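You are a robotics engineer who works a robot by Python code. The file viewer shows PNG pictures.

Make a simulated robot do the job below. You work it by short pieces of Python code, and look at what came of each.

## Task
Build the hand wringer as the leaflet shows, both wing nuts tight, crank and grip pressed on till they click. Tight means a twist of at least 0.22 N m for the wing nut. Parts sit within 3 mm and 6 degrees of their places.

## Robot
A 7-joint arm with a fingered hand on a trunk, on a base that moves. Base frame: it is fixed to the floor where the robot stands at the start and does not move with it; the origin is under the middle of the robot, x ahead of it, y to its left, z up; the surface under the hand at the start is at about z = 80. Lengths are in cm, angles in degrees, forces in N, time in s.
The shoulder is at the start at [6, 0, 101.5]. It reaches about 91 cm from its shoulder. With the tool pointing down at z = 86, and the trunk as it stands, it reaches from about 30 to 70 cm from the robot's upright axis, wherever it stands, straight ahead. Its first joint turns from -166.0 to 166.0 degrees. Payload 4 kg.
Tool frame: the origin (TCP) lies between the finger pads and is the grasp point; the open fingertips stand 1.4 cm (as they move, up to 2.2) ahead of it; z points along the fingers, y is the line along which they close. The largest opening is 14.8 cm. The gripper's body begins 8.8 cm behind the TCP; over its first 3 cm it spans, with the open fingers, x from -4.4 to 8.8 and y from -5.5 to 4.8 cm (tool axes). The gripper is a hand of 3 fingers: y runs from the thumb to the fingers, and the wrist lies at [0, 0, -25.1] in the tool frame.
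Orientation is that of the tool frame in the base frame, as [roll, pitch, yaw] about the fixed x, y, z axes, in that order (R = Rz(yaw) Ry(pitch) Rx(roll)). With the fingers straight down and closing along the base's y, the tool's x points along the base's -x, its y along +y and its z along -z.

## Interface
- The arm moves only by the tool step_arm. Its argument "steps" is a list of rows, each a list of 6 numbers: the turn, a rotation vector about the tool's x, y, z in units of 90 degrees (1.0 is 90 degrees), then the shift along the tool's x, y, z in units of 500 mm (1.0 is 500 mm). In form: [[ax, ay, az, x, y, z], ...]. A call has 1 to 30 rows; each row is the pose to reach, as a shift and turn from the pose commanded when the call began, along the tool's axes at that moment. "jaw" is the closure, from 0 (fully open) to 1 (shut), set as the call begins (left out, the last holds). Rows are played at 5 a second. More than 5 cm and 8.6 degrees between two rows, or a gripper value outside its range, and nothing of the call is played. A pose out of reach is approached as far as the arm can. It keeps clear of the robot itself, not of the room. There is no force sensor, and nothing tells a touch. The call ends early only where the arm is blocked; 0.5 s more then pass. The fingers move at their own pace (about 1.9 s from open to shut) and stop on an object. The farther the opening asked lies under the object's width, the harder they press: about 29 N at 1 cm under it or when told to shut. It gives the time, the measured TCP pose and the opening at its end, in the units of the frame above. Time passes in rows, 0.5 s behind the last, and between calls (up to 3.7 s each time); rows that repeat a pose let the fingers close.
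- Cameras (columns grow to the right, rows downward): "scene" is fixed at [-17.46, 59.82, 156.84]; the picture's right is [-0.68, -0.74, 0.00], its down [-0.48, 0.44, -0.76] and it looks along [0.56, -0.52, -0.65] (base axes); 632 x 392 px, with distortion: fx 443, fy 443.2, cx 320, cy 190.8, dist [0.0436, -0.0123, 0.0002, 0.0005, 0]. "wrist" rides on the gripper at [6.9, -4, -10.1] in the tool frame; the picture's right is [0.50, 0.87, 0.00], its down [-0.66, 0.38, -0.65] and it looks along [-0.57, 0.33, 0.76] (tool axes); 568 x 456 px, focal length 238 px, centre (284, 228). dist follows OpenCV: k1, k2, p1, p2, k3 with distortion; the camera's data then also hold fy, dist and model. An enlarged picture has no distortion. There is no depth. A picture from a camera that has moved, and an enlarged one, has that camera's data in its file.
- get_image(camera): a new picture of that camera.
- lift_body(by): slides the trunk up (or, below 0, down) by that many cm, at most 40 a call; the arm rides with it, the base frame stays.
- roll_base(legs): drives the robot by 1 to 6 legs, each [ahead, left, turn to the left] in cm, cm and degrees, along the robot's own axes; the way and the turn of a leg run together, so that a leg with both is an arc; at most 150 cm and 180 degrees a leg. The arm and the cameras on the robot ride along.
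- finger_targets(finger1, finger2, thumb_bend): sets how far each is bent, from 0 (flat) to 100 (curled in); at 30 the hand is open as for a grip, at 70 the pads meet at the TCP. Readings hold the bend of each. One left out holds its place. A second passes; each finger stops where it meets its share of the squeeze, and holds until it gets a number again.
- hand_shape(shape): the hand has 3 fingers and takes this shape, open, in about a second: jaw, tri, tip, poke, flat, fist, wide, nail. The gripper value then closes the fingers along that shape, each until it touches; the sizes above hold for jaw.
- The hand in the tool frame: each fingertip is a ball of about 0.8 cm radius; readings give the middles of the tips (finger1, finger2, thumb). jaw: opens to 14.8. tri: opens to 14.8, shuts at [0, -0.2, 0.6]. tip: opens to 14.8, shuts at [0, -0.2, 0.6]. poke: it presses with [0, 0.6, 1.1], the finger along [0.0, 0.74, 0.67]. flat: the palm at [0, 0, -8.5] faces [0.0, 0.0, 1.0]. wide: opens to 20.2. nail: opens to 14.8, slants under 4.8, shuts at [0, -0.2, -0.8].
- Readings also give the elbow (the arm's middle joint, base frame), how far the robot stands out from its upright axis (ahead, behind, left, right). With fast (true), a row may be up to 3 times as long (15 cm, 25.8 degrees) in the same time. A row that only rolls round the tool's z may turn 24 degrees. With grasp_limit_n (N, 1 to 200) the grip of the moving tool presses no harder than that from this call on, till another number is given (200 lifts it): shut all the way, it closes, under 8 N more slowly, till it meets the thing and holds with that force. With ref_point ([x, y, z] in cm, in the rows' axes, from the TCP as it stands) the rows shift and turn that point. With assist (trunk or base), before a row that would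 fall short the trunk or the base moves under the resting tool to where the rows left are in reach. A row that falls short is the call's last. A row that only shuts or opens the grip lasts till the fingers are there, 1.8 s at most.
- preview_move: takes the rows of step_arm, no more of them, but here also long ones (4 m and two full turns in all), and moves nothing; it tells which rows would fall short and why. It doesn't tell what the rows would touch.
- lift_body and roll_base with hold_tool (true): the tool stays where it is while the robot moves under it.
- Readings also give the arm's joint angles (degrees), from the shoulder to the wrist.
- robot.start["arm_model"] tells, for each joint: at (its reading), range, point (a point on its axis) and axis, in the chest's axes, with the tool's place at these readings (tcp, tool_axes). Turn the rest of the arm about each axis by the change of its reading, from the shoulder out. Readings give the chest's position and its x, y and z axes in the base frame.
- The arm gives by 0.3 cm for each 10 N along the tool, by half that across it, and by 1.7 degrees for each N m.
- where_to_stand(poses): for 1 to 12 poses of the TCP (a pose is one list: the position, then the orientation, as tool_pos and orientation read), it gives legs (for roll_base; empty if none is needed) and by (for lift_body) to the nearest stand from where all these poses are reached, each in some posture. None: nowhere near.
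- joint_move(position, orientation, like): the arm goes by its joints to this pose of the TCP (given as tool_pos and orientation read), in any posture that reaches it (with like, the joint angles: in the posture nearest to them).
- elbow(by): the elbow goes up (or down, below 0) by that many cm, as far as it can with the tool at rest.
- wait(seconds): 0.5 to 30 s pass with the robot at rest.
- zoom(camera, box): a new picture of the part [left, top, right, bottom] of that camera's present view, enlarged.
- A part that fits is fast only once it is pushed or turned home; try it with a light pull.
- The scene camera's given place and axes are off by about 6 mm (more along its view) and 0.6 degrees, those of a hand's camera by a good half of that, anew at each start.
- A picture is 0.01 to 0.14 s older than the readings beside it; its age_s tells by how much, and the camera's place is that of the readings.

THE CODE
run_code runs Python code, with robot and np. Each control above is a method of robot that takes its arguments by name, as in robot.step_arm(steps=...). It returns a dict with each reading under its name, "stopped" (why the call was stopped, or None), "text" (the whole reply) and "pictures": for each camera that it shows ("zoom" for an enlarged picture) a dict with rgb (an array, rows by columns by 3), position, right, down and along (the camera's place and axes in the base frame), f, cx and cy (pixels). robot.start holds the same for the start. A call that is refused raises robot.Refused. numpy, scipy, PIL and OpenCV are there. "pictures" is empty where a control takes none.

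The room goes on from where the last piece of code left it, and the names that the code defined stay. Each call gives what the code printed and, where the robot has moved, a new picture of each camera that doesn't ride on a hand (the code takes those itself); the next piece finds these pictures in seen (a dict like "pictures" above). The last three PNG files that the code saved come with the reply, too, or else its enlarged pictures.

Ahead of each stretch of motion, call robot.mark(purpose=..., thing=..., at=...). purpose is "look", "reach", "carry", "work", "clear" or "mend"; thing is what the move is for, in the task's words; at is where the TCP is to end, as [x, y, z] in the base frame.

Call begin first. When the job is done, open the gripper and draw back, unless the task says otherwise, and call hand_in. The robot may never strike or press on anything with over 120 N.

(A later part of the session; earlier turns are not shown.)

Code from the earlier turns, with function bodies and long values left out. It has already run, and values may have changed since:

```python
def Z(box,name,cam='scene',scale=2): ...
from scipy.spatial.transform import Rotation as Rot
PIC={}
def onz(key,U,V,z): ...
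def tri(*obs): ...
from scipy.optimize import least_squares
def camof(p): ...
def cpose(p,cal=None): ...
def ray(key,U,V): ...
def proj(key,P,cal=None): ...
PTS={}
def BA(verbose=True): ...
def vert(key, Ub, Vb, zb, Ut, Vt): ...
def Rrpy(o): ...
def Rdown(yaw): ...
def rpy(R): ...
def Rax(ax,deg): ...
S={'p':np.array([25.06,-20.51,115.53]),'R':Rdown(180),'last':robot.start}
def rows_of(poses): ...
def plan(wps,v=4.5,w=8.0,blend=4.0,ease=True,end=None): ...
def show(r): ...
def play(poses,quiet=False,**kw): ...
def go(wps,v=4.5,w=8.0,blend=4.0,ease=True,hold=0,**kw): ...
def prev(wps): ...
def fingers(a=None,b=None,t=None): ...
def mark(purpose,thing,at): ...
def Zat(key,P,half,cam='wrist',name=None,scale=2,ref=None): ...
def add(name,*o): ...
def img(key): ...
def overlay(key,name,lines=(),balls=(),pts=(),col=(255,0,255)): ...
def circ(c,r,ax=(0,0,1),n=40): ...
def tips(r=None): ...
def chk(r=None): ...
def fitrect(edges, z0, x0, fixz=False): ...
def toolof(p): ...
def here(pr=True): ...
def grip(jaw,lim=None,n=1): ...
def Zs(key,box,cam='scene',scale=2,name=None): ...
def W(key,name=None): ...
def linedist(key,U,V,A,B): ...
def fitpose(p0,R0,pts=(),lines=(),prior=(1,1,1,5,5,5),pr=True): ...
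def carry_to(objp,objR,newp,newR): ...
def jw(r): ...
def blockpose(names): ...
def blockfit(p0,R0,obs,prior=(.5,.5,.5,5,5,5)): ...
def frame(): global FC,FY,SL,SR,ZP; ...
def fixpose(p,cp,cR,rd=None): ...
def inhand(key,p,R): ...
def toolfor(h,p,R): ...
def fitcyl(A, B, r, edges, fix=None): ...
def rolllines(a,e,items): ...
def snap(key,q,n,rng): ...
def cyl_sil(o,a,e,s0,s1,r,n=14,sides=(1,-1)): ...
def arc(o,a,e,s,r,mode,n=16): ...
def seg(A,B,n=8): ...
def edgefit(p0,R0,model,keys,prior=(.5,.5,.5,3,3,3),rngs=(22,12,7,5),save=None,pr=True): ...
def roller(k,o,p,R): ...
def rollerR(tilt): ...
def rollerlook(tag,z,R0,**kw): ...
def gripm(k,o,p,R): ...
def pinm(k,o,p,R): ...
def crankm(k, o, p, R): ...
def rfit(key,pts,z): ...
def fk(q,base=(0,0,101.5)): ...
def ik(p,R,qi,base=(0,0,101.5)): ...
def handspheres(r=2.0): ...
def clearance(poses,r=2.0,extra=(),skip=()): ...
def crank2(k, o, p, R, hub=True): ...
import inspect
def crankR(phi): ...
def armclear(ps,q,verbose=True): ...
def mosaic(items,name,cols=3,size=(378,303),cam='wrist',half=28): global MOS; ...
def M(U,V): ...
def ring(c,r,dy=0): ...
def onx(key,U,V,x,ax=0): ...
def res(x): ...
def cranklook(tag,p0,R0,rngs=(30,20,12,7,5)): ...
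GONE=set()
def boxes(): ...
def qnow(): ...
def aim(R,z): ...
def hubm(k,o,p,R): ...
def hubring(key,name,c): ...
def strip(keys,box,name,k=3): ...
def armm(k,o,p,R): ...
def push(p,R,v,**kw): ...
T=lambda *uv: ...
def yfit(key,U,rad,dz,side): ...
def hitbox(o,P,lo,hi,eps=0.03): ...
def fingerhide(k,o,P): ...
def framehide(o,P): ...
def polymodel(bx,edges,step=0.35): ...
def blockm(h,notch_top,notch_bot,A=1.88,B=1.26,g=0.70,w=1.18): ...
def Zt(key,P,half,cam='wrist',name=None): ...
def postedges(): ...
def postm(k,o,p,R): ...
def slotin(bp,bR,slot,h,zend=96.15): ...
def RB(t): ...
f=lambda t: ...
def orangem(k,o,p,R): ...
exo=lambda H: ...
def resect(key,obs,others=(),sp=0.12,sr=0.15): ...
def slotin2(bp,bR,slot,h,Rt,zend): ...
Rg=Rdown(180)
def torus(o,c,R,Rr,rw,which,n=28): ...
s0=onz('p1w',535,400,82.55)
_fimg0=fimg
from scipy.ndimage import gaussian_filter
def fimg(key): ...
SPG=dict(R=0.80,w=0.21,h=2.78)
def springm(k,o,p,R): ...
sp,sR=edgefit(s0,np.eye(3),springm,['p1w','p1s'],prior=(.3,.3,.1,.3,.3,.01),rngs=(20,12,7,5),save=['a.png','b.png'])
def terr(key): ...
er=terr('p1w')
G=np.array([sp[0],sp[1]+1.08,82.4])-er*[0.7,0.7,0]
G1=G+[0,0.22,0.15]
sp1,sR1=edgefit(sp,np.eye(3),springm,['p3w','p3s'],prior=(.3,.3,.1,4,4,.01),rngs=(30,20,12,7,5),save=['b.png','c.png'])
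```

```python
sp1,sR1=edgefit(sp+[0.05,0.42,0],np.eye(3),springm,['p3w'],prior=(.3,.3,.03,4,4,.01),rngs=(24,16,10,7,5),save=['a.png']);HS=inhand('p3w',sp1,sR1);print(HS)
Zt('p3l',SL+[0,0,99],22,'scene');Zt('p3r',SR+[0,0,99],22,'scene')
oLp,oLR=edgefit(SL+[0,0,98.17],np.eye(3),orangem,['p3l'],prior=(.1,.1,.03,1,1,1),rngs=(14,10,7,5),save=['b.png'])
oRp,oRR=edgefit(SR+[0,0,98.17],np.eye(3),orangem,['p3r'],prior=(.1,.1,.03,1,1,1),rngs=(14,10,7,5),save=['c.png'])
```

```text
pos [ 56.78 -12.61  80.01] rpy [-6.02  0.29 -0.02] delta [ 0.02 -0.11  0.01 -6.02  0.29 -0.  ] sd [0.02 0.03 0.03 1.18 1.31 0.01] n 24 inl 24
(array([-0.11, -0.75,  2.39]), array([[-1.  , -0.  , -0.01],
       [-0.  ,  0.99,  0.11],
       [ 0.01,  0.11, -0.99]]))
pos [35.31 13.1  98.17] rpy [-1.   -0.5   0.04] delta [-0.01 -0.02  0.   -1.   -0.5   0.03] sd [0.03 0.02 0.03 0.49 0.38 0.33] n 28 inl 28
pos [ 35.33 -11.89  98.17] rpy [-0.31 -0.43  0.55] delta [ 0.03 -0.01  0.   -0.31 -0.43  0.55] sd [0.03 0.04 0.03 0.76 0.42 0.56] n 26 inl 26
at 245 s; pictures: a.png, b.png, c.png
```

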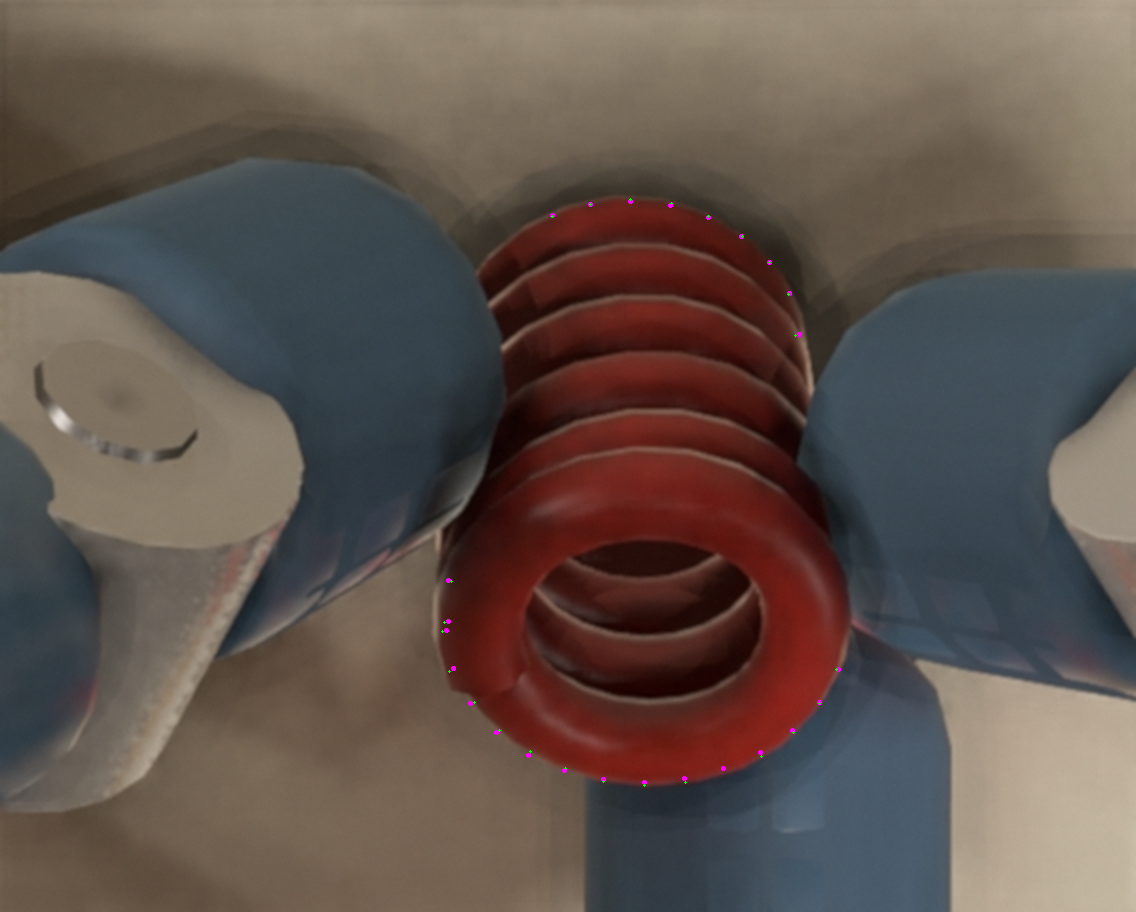

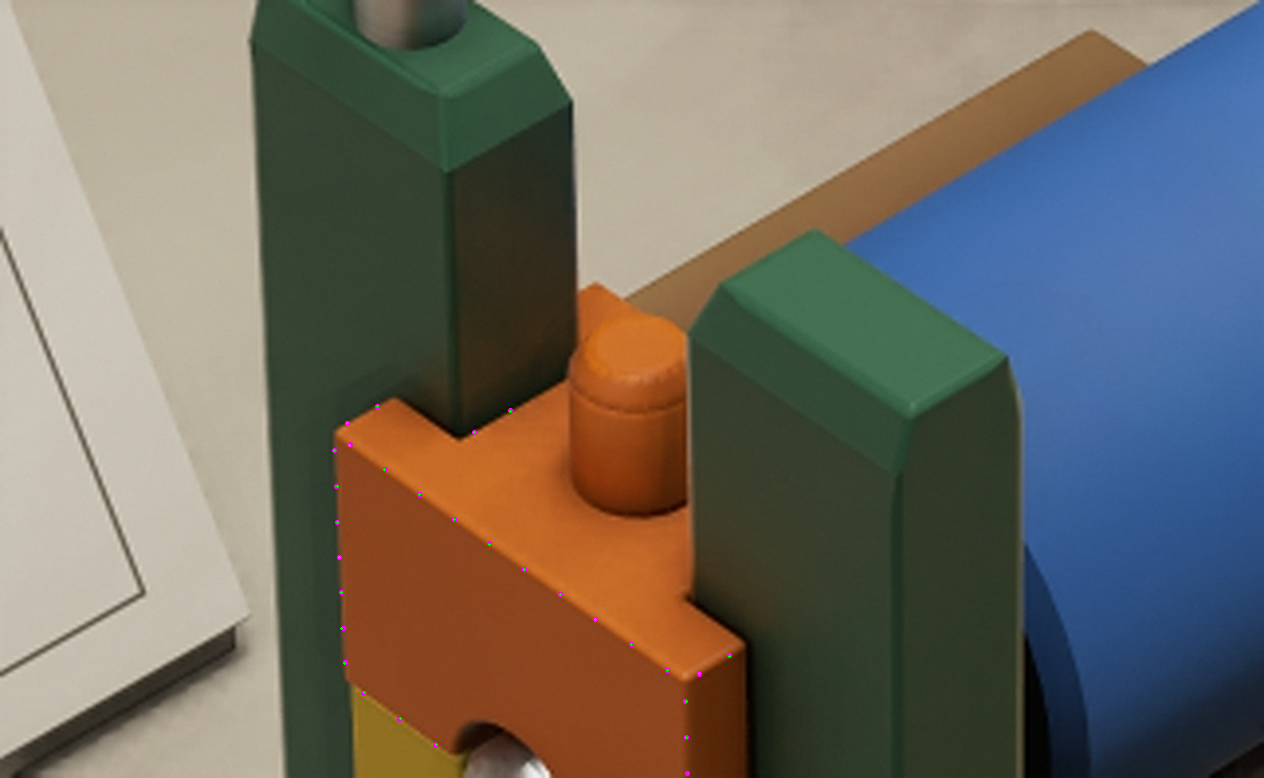

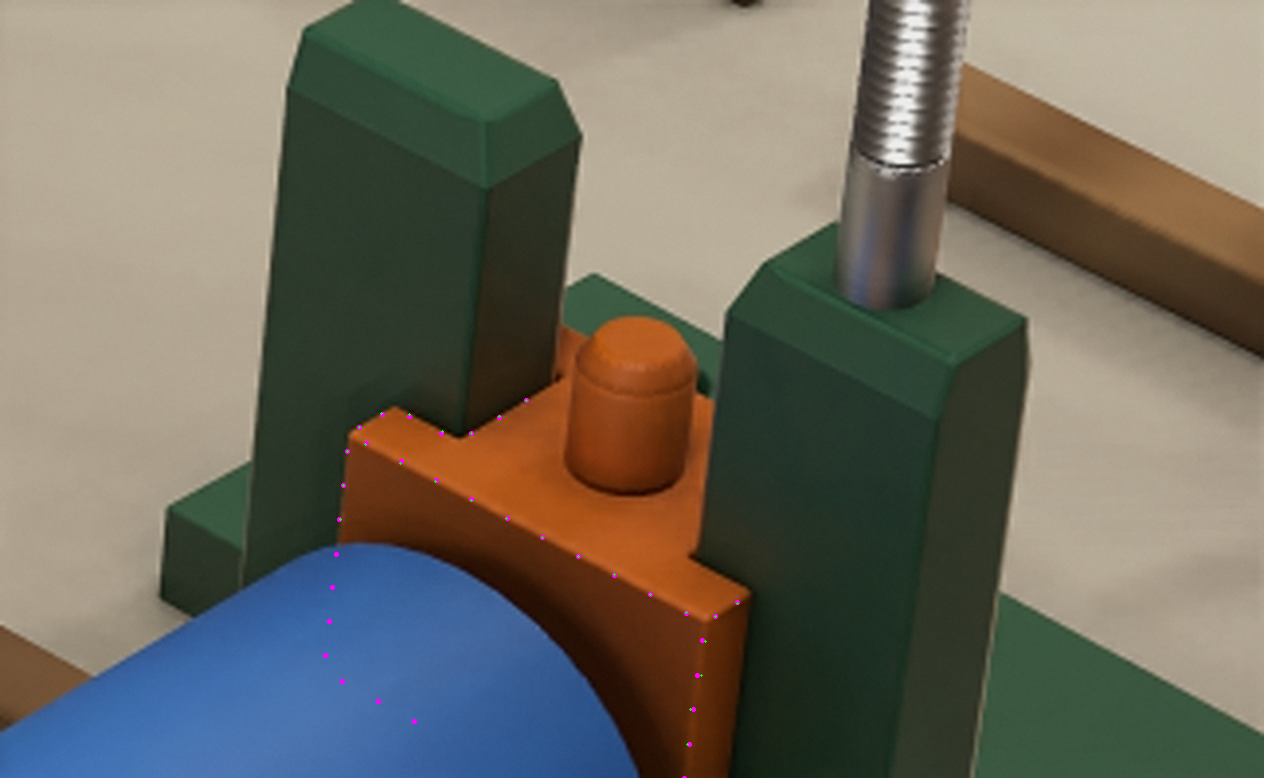

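```python
GONE.add('spring1')
PEG_L=np.array([35.31,13.12,98.17]);PEG_R=np.array([35.33,-11.89,98.17])
tgt=PEG_L+[0,0,2.6]
ph,Rh=toolfor(HS,tgt,np.eye(3));print(ph,rpy(Rh))
wps=[(S['p']+[-0.5,0.5,7],S['R']),(np.array([42,6.5,107.3]),Rh),(ph+[0,0,4.2],Rh),(ph,Rh,1.6)]
ps=plan(wps,4.3,8,3)
exs=lambda H:[(H[0]+H[1]@np.array([0,0,z]),1.0) for z in (0.6,1.4,2.0)]
clearance(ps,r=[1.2,1.2,2.2],extra=exs(HS));r=prev(ps+[(ph-[0,0,2],Rh)]);o=armclear(ps,qnow(),False)
assert 'every row' in r['text'] and min(a[2] for a in o)>3
mark('carry','spring',ph-[0,0,1.8])
play(ps)
Zt('p4w',tgt+[0,0,0.5],75);Zt('p4s',tgt+[0,0,0],22,'scene')
for k in ('p4w','p4s'): PIC[k]['chan']='red'
tp,tR=PIC['p4w']['tool']
sp2,sR2=edgefit(tp+tR@HS[0],tR@HS[1],springm,['p4w'],prior=(.2,.2,.2,4,4,.01),rngs=(20,12,7,5),save=['a.png']);print(inhand('p4w',sp2,sR2))
overlay('p4s','b.png',lines=[sp2+circ_@sR2.T for circ_ in [np.array([[np.cos(t),np.sin(t),z] for t in np.linspace(0,6.3,40)]) for z in (0.2,2.55)]])
print(proj('p4w',PTS['studL']),proj('p4w',PTS['pLn_ni']),proj('p4w',PTS['pLn_no']),proj('p4w',PTS['pLn_fo']))
```

```text
[ 35.18  13.61 103.22] [ 173.94    0.33 -179.89]
{'cheekL': (-0.7, 13), 'studL': (0.4, 13), 'table': (1.9, 0), 'blue2': (2.7, 13)} 14
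every row is in reach
fingertips at the last pose, as now bent (base frame): [[34.3, 14.3, 100.7], [36.2, 14.3, 100.7], [35.2, 11.5, 100.4]]
t 247.9 pos [ 35.21  13.55 103.18] ori [174.0, 0.2, -179.8] | err [ 0.03 -0.06 -0.04] [-0.07  0.13  0.09] | open 1.58 bend [68.0, 68.0, 62.0] | q [20.8, -9.5, 37.1, 116.8, 12.1, 69.4, -78.3] trunk [-45.0, 14.0] stopped None
pos [ 35.43  13.21 100.78] rpy [ 6.76 -7.94 -0.38] delta [ 0.16  0.13  0.09  6.83 -8.01  0.  ] sd [0.08 0.06 0.19 1.28 2.6  0.01] n 23 inl 23
(array([-0.27, -0.61,  2.31]), array([[-0.99,  0.01,  0.13],
       [ 0.  ,  1.  , -0.01],
       [-0.13, -0.01, -0.99]]))
[439.83 895.62] [747.2   14.48] [855.64  71.51] [713.17 293.2 ]
at 248 s; pictures: scene, a.png, b.png
```

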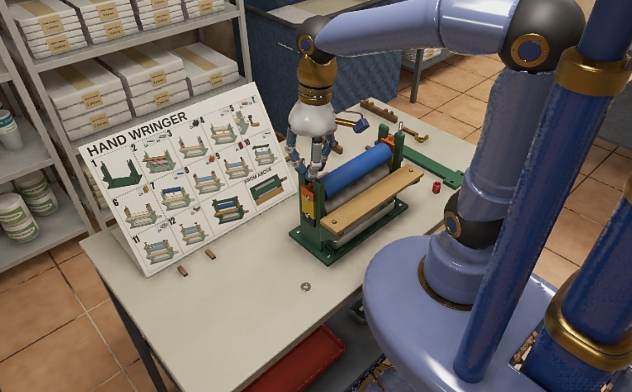

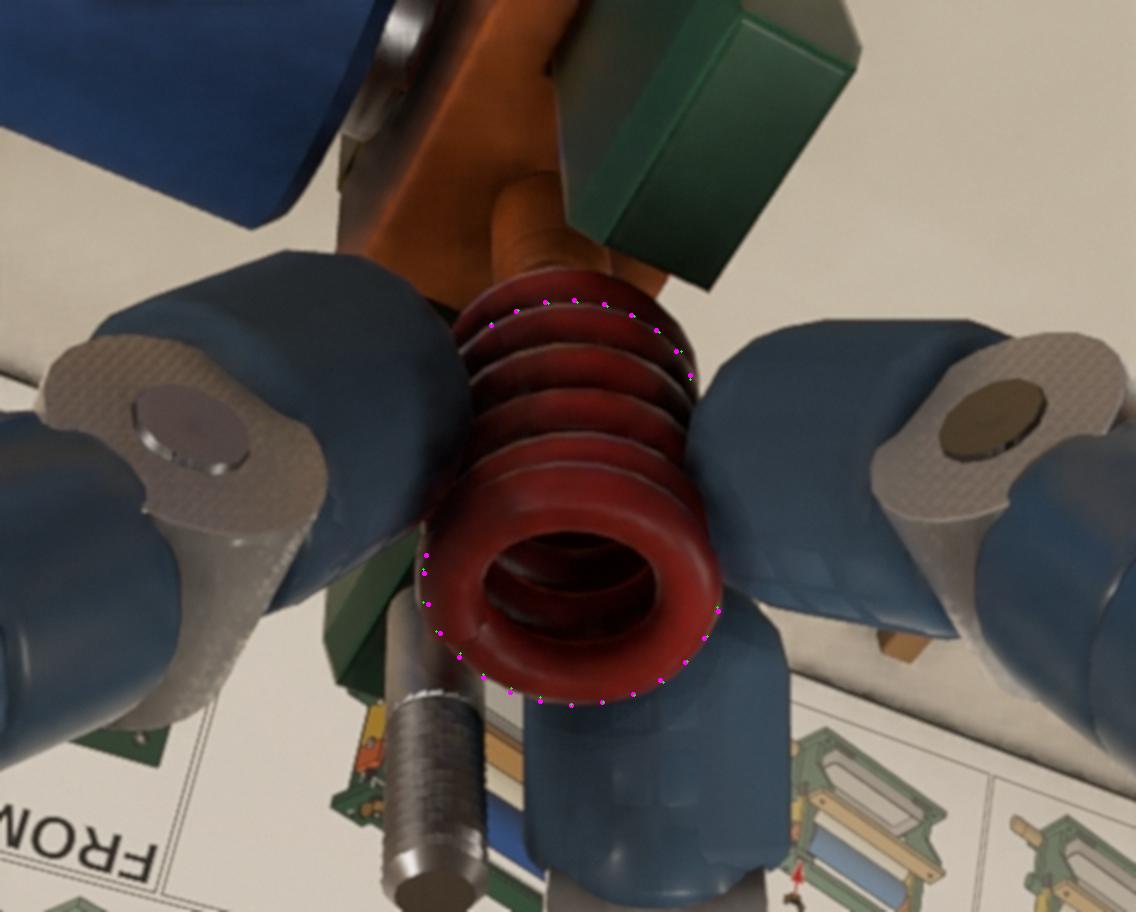

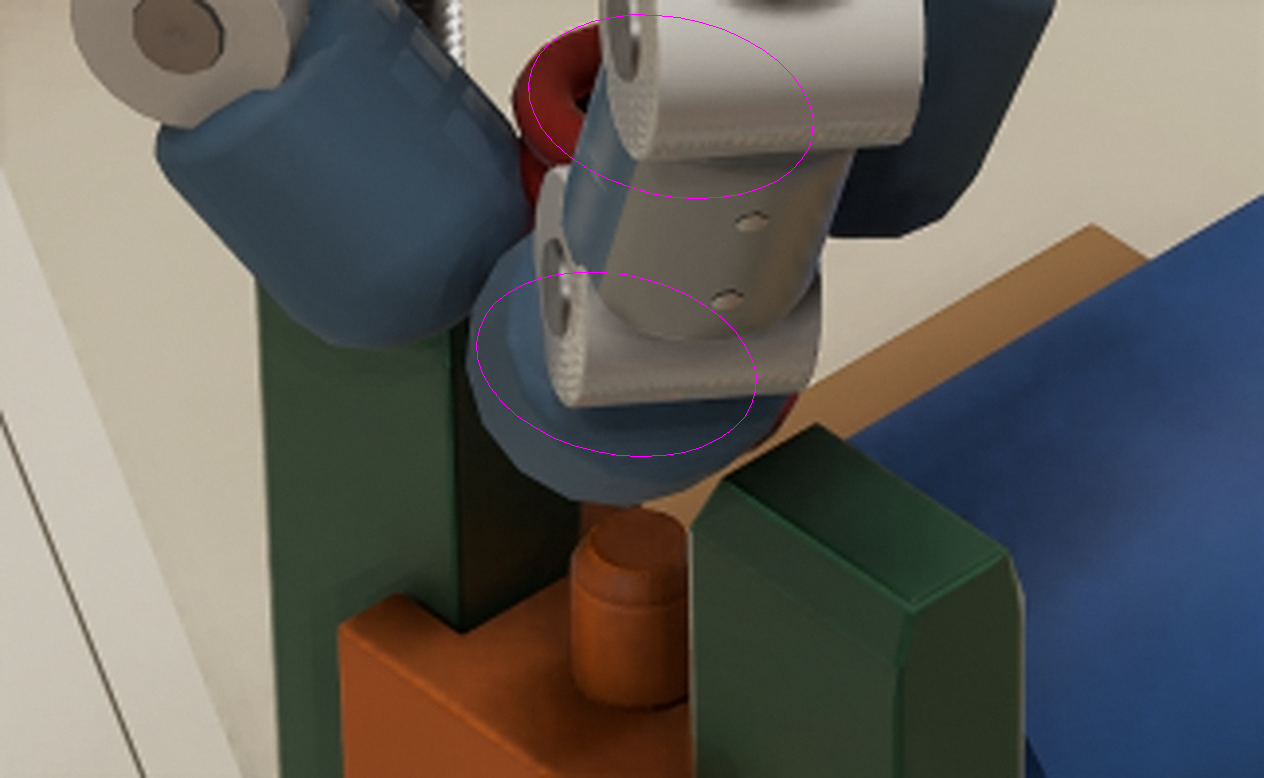

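```python
def tsil(o,c,R,Rr,rw,sg,n=240):
    t=np.linspace(0,2*np.pi,n)[:,None];u=R[:,0]*np.cos(t)+R[:,1]*np.sin(t);T=-R[:,0]*np.sin(t)+R[:,1]*np.cos(t);P=c+Rr*u
    v=o-P;v/=np.linalg.norm(v,axis=1)[:,None];m=np.cross(T,v);m/=np.linalg.norm(m,axis=1)[:,None];m*=np.sign((m*u).sum(1))[:,None]
    return P+sg*rw*m
def polyd(q,uv):
    a=q[:-1];d=q[1:]-a;t=np.clip(((uv-a)*d).sum(1)/np.maximum((d*d).sum(1),1e-9),0,1);e=uv-(a+d*t[:,None]);i=np.linalg.norm(e,axis=1).argmin()
    return np.linalg.norm(e[i])*np.sign(d[i,0]*e[i,1]-d[i,1]*e[i,0])
def curvefit(p0,R0,obs,prior,save=None):
    """obs: (key,curve(o,p,R)->points,[(U,V)..])"""
    pose=lambda x:(np.array(p0,float)+x[:3],Rot.from_rotvec(np.radians(x[3:])).as_matrix()@R0)
    def res(x):
        p,R=pose(x);r=[]
        for k,cv,uvs in obs:
            o,_=cpose(PIC[k]);q=proj(k,cv(o,p,R));s=max(2,0.025*PIC[k]['f']*PIC[k]['scale']/np.linalg.norm(p-o));r+=[polyd(q,np.array(uv,float))/s for uv in uvs]
        return np.concatenate([r,x/np.array(prior)])
    s=least_squares(res,np.zeros(6),loss='soft_l1');p,R=pose(s.x)
    print('pos',p,'rpy',rpy(R),'sd',np.sqrt(np.diag(np.linalg.pinv(s.jac.T@s.jac))),'res',s.fun[:-6].round(1))
    for k,nm in (save or {}).items(): overlay(k,nm,lines=[cv(cpose(PIC[k])[0],p,R) for kk,cv,u in obs if kk==k])
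    return p,R
g=SPG
sB=lambda o,p,R:tsil(o,p+R[:,2]*0.25,R,g['R'],g['w'],1)
sT=lambda o,p,R:tsil(o,p+R[:,2]*(g['h']-0.25),R,g['R'],g['w'],1)
sI=lambda o,p,R:tsil(o,p+R[:,2]*(g['h']-0.25),R,g['R'],g['w'],-1)
resect('p4w',[(PTS['studL'],436,893),(PTS['pLn_ni'],742,15),(PTS['pLn_no'],853,70),(PTS['pLn_fo'],710,292)])
sp2,sR2=curvefit(tp+tR@HS[0],tR@HS[1],[('p4w',sB,[(460,318),(490,290),(520,275),(555,268),(600,274),(640,290),(680,335),(697,385)]),('p4w',sT,[(722,590),(690,660),(640,693),(575,705),(510,690),(420,570)]),('p4w',sI,[(483,585),(520,542),(570,531),(625,545),(659,590)]),('p4s',sT,[(513,100),(530,55),(580,27)]),('p4s',sB,[(798,398),(778,432)])],(.2,.2,.2,4,4,.01),{'p4w':'a.png','p4s':'b.png'})
print(inhand('p4w',sp2,sR2))
```

```text
dp [-0.02  0.02  0.02  0.   -0.01  0.01] [ 0.1  0.2  0.3 -0.3 -0.3  0.2 -0.1  0. ]
pos [ 35.09  13.01 100.78] rpy [1.29 1.81 0.12] sd [0.02 0.02 0.03 0.5  0.53 0.01] res [-0.8 -0.1  0.5  0.7 -0.1 -0.1 -1.4 -0.3  0.4  0.9  1.1  0.7 -1.   0.6  0.3  0.2 -0.1 -0.8  0.1 -0.4 -0.1 -1.9 -0.3  1.4]
(array([ 0.07, -0.8 ,  2.29]), array([[-1.  , -0.  , -0.04],
       [-0.01,  1.  ,  0.08],
       [ 0.04,  0.08, -1.  ]]))
at 248 s; pictures: a.png, b.png
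```

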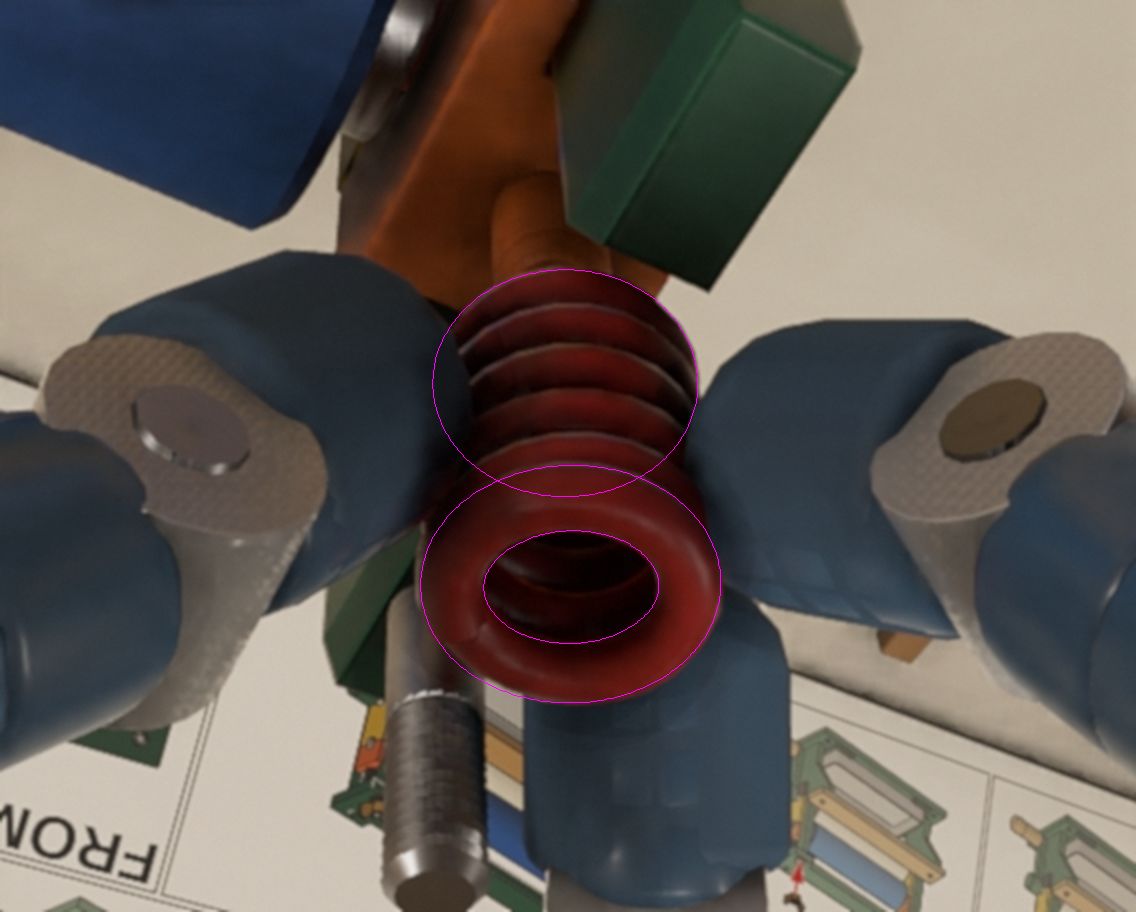

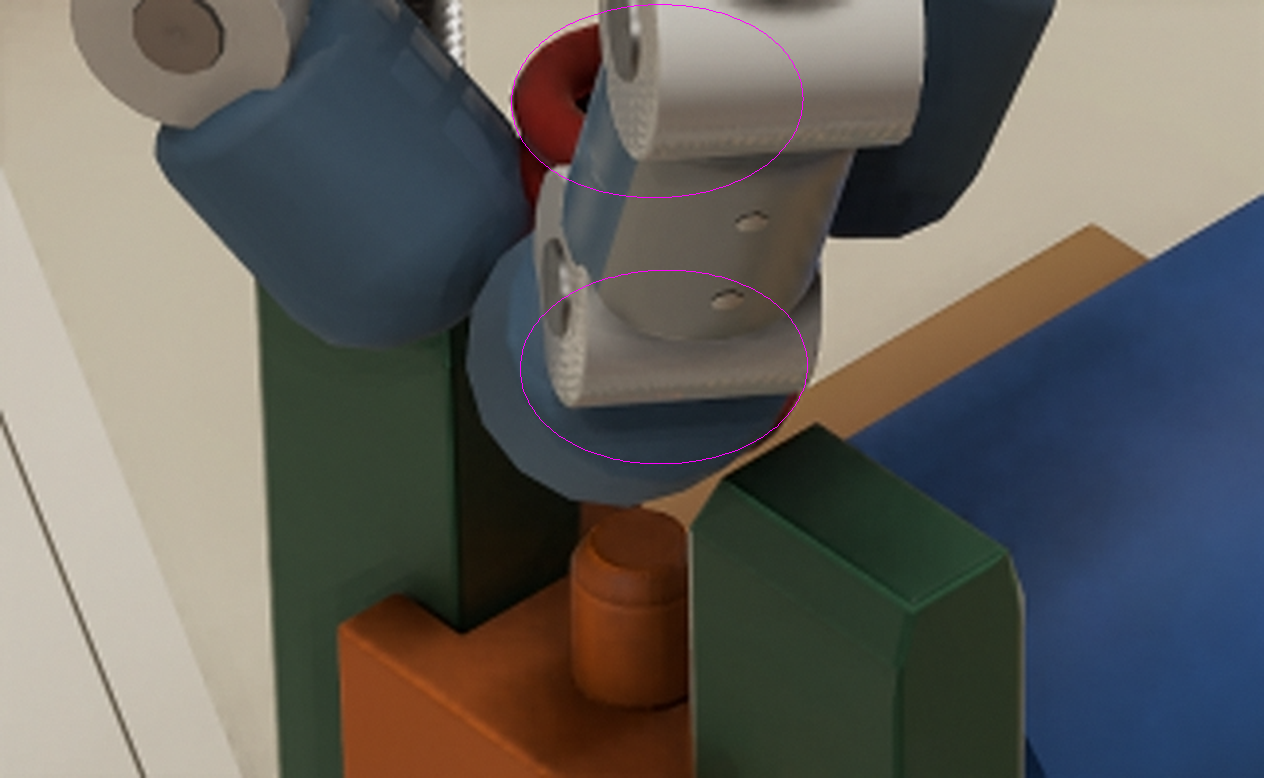

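```python
print(proj('p4w',PEG_L+[-0.43,-0.25,0]),proj('p4w',PEG_L+[0.25,-0.43,0.5]),proj('p4w',PEG_L+[-0.25,0.43,0.5]))
Rz_=Rax([0,0,1],rpy(sR2)[2])
p1,R1=carry_to(sp2,sR2,[PEG_L[0],PEG_L[1]+0.02,100.2],Rz_);p2=p1-[0,0,1.25]
go([(p1,R1,0.5),(p2,R1,0.5)],blend=0.05,w=2)
Zt('p5w',PEG_L+[0,0,1.5],75,name='a.png')
mark('clear','spring',S['p']+[0,0,6])
fingers(66,66,55)
Zt('p6w',PEG_L+[0,0,1.5],75,name='b.png');Zt('p6s',PEG_L+[0,0,1.5],22,'scene',name='c.png')
```

```text
[546.88 172.62] [494.87 256.2 ] [609.47 250.35]
t 249.2 pos [ 35.25  13.7  101.34] ori [175.3, 2.0, -179.8] | err [-0.08 -0.1  -0.04] [-0.07  0.14  0.04] | open 1.58 bend [68.0, 68.0, 62.0] | q [20.2, -9.3, 38.2, 119.8, 10.6, 64.5, -76.9] trunk [-45.0, 14.0] stopped None
t 250.4 pos [ 35.23  13.71 101.38] ori [175.3, 2.0, -179.8] | err [-0.1  -0.09 -0.  ] [-0.07  0.14  0.04] | open 3.0 bend [66.0, 66.0, 55.0] | q [20.2, -9.3, 38.2, 119.8, 10.7, 64.6, -76.9] trunk [-45.0, 14.0] stopped None
tips [[1.28, 0.83, 0.56], [-1.24, 0.8, 0.59], [-0.09, -3.56, 0.57]]
at 250 s; pictures: scene, a.png, b.png, c.png
```

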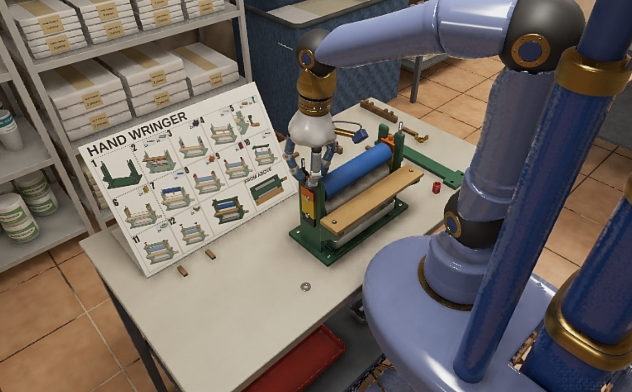

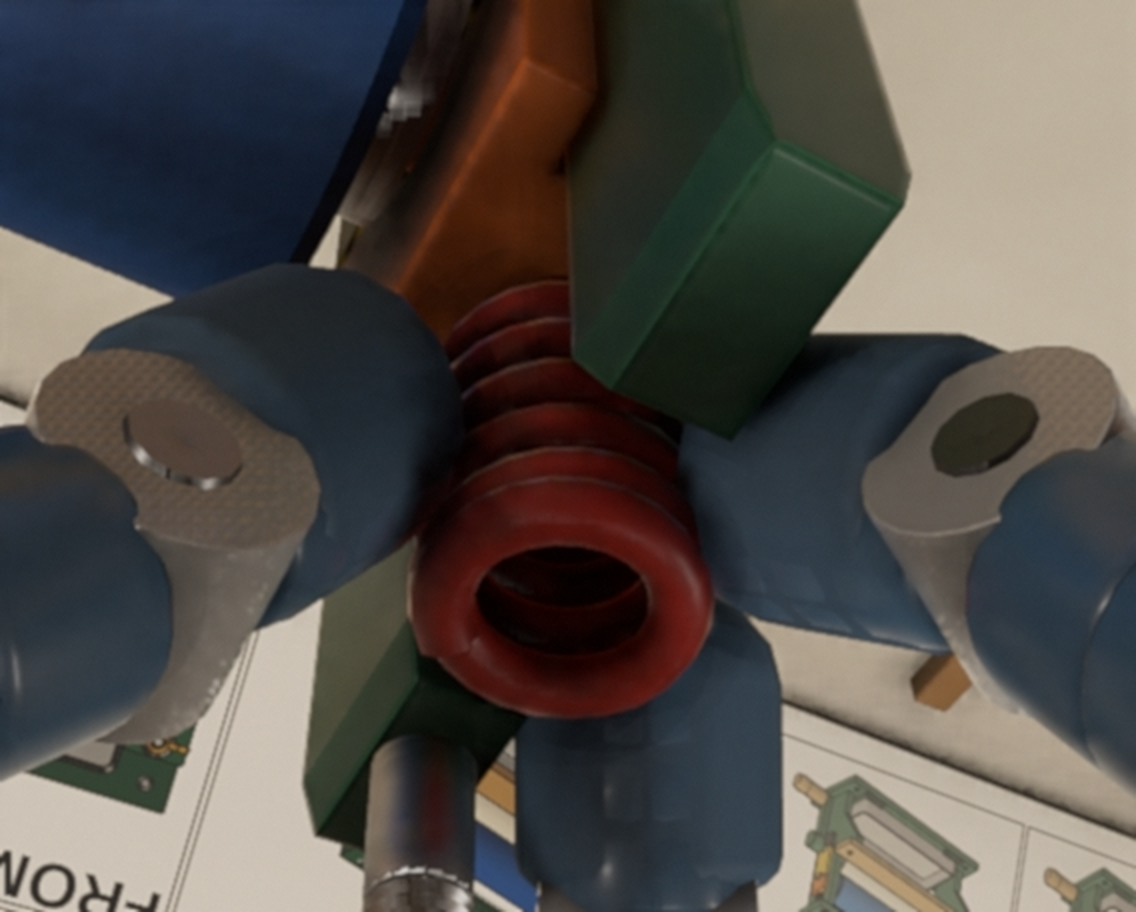

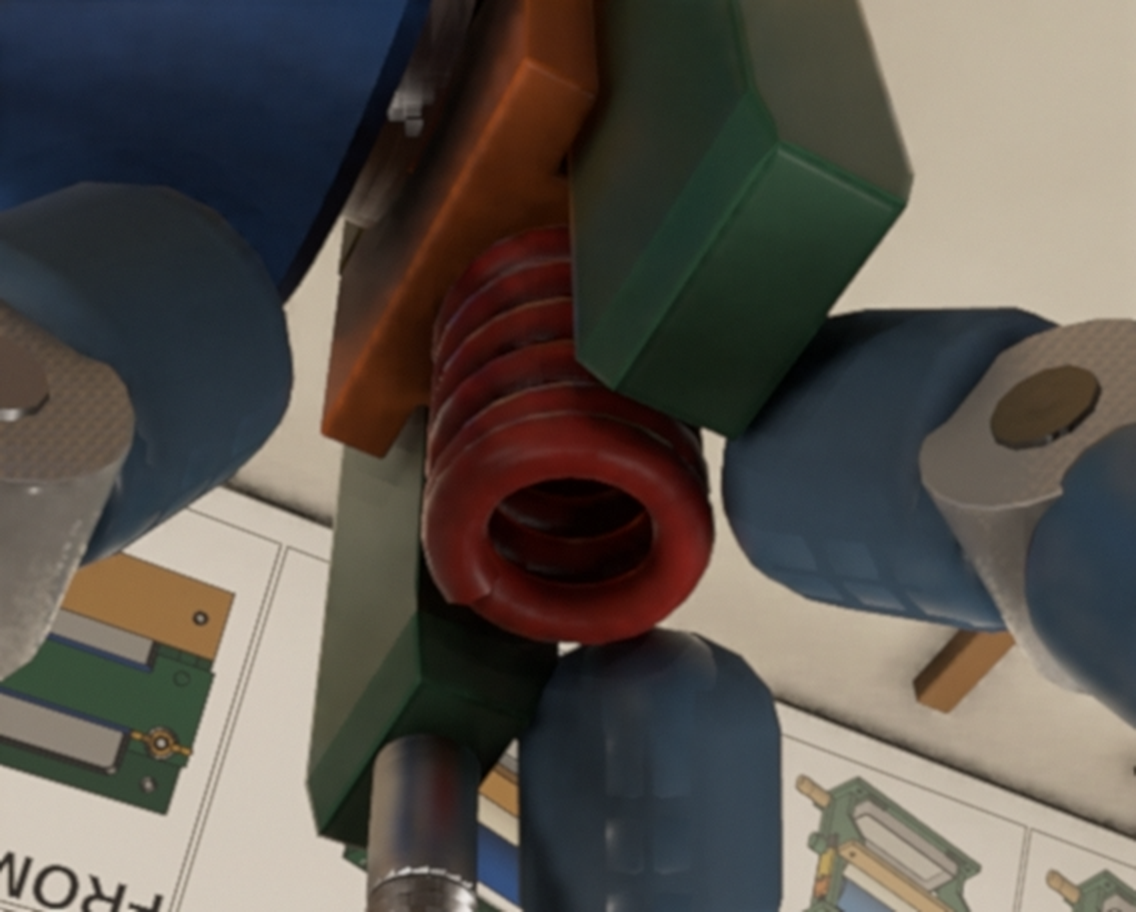

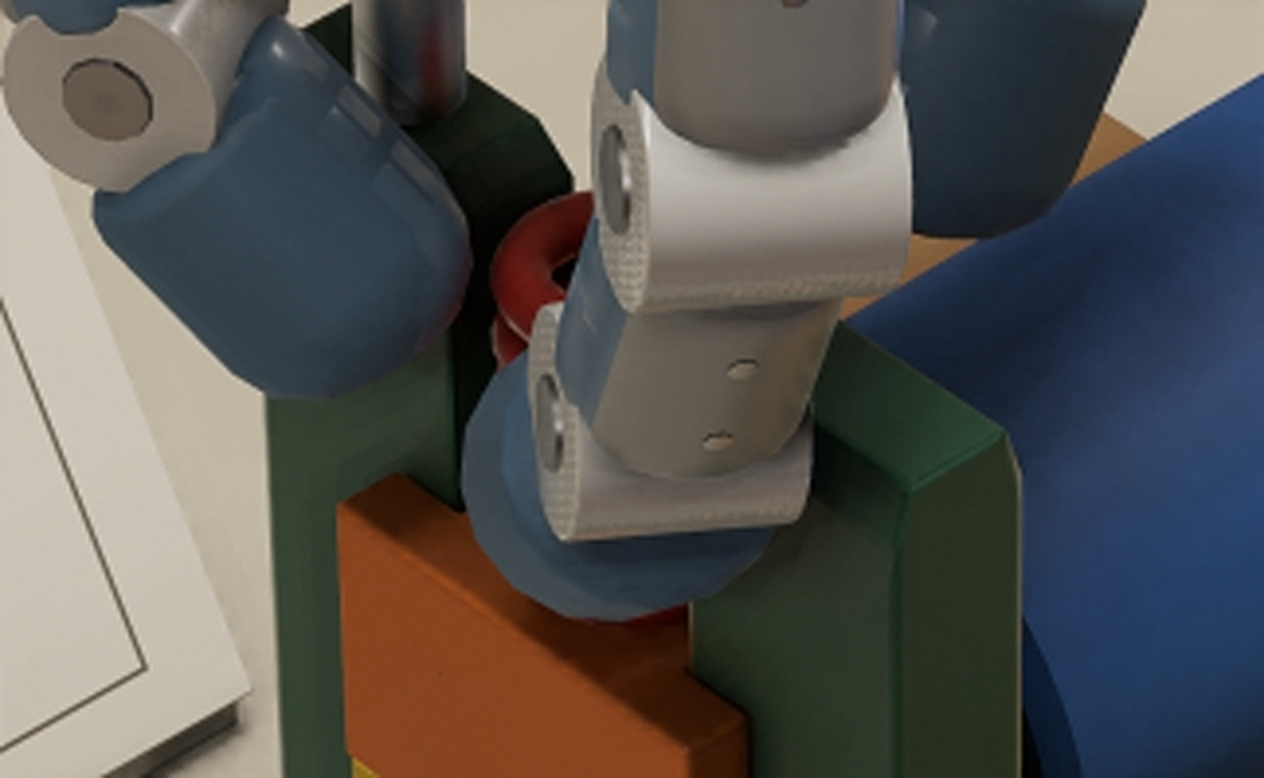

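```python
SP2=np.array([27.73,-23.85,80.03])
Rg=Rdown(180);G=SP2+[0,0.8,2.37];HV=G+[0,0.3,4.0]
wps=[(S['p']+[0,0.2,6.6],Rg),(np.array([29,-16,106.5]),Rg),(HV+[0,0,6],Rg),(HV,Rg,3)]
ps=plan(wps,4.6,8,3);clearance(ps,r=[1.6,1.6,3.6]);r=prev(ps+[(G,Rg)]);o=armclear(ps+[(G,Rg)],qnow(),False);print(min(a[2] for a in o))
assert 'every row' in r['text'] and min(a[2] for a in o)>3
mark('reach','spring',G)
play(ps)
fingers(69.3,69.3,55)
Zt('q1w',SP2+[0,0,1.5],50);Zt('q1s',SP2+[0,0,1.5],16,'scene');Zt('q1l',PEG_L+[0,0,1.5],22,'scene',name='c.png')
for k in ('q1w','q1s'): PIC[k]['chan']='red'
sp,sR=edgefit(SP2,np.eye(3),springm,['q1w','q1s'],prior=(.3,.3,.05,.3,.3,.01),rngs=(30,20,12,7,5),save=['a.png','b.png']);print(terr('q1w'))
```

```text
{'cheekL': (1.5, 0), 'studL': (0.4, 0), 'cheekR': (3.8, 9), 'studR': (1.7, 7), 'spring2': (2.4, 14), 'crankgrip': (3.8, 14), 'bar': (3.9, 14), 'blue2': (3.9, 0)} 15
every row is in reach
fingertips at the last pose, as now bent (base frame): [[26.4, -22.3, 81.8], [29.0, -22.3, 81.8], [27.7, -26.6, 81.8]]
7.8
t 253.7 pos [ 27.76 -22.74  86.36] ori [-180.0, 0.0, 180.0] | err [ 0.03  0.01 -0.04] [-0.  0.  0.] | open 3.01 bend [66.0, 66.0, 55.0] | q [38.9, 8.0, -7.9, 133.0, 1.8, 39.1, -138.2] trunk [-45.0, 14.0] stopped None
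t 254.6 pos [ 27.75 -22.73  86.38] ori [-180.0, 0.0, 180.0] | err [ 0.02  0.02 -0.02] [-0.  0.  0.] | open 2.63 bend [69.0, 69.0, 55.0] | q [38.9, 7.9, -8.0, 133.0, 1.8, 39.1, -138.1] trunk [-45.0, 14.0] stopped None
tips [[0.87, 0.44, 0.61], [-0.9, 0.45, 0.65], [-0.09, -3.56, 0.57]]
pos [ 27.71 -23.87  80.13] rpy [-0.04  0.11 -0.  ] delta [-0.02 -0.02  0.1  -0.04  0.11 -0.  ] sd [0.01 0.01 0.02 0.23 0.25 0.01] n 75 inl 72
[ 0.   -0.01  0.01]
at 255 s; pictures: scene, c.png, a.png, b.png
```

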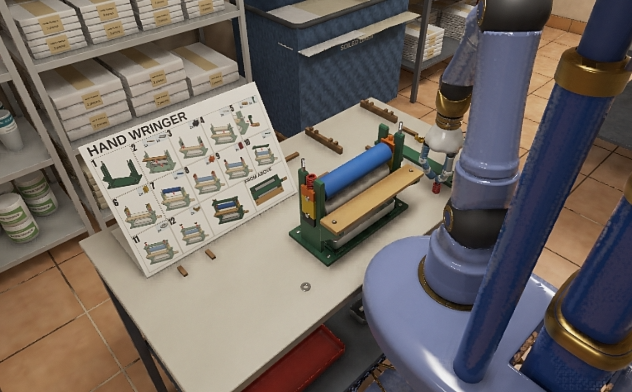

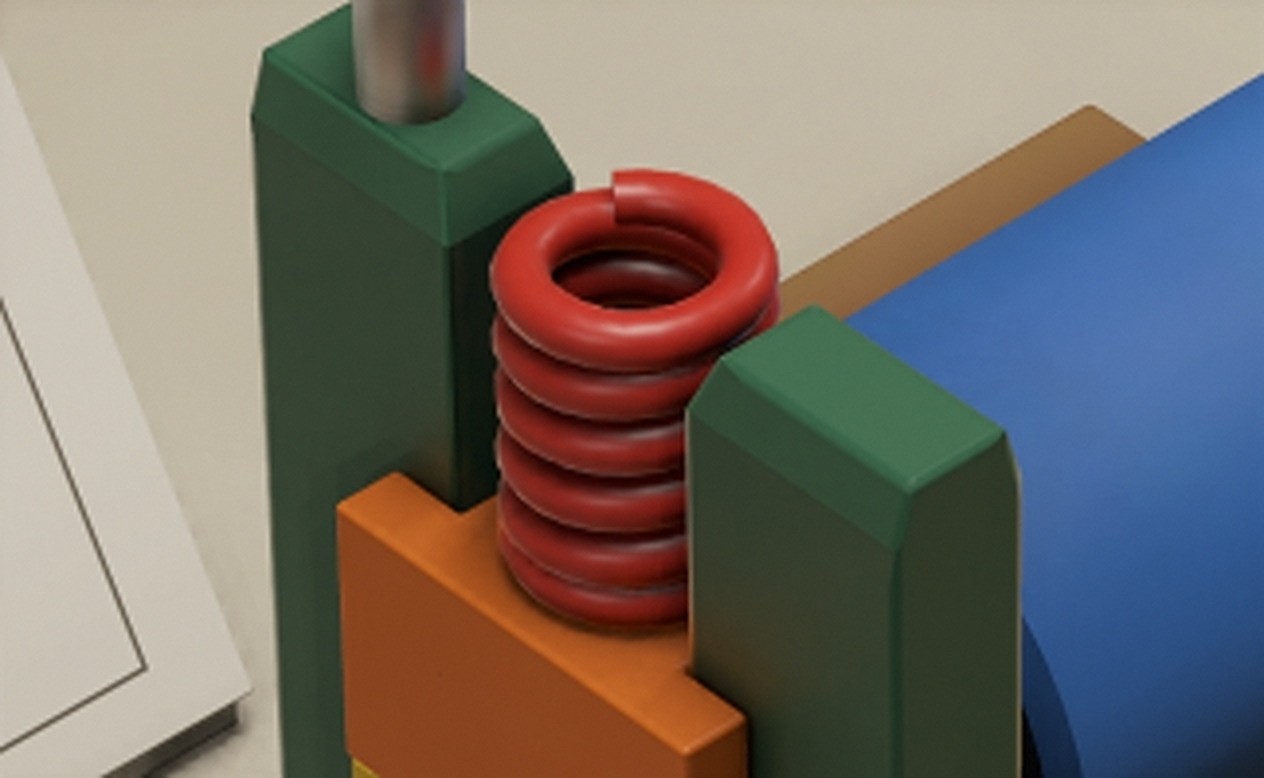

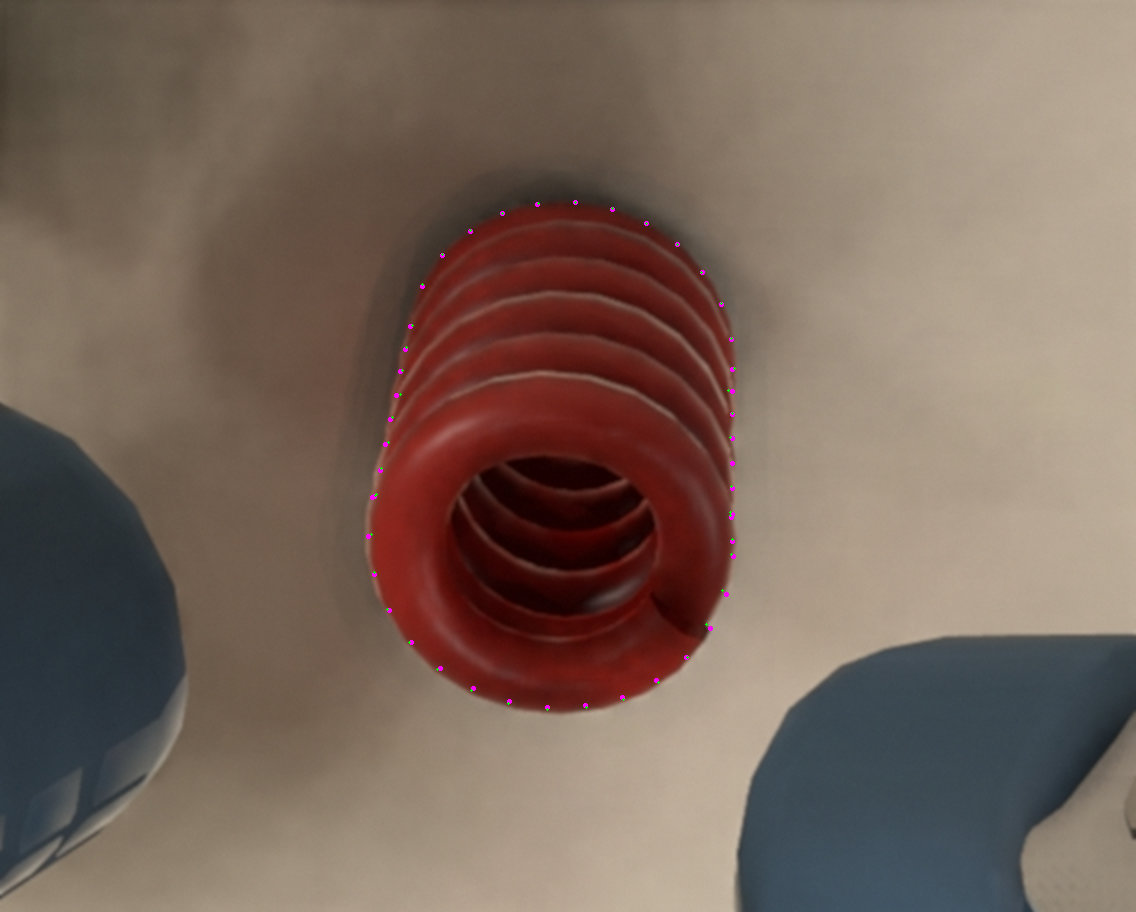

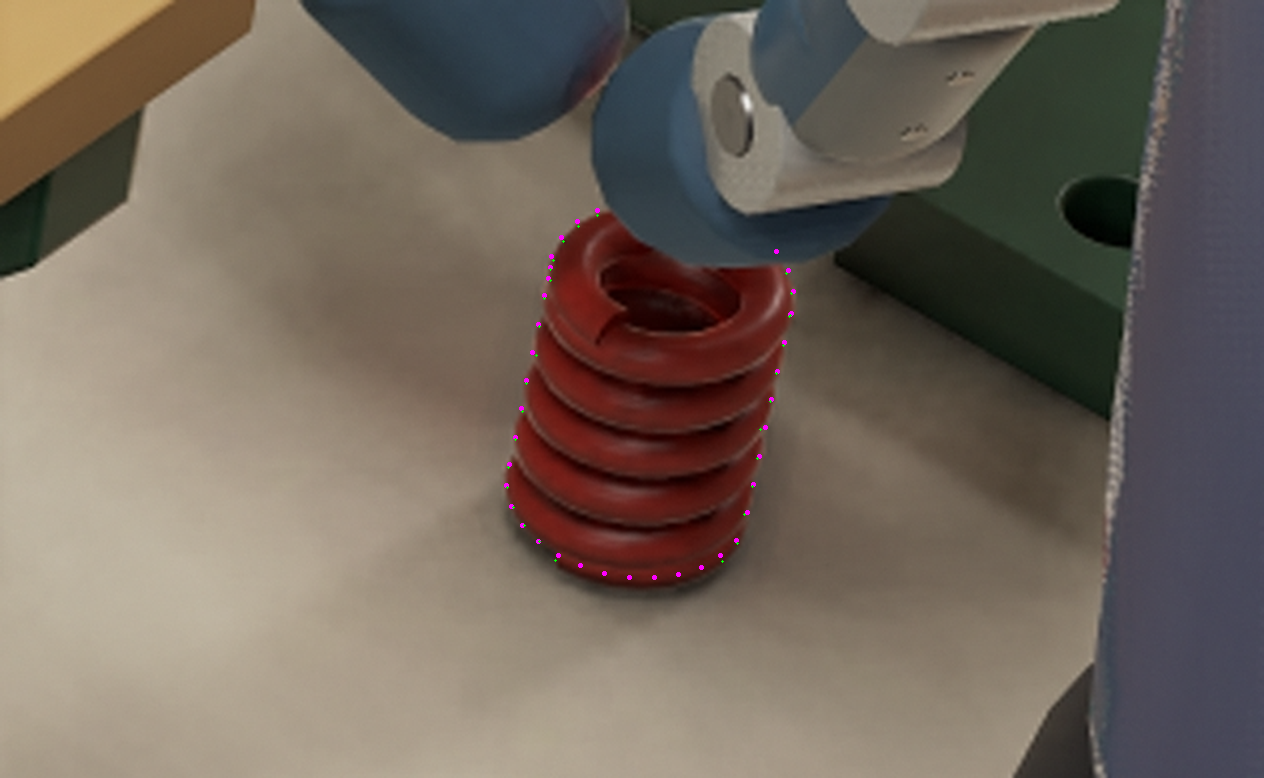

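```python
print(S['p'], rpy(S['R']))
print(sp)
W('s2a','a.png')
Zat('s2b',np.array([sp[0],sp[1],81.5]),5,'wrist','b.png')
Zat('s2c',np.array([sp[0],sp[1],82.5]),8,'scene','c.png')
```

```text
[ 27.73 -22.75  86.4 ] [180.   0. 180.]
[ 27.71 -23.87  80.13]
at 255 s; pictures: a.png, b.png, c.png
```

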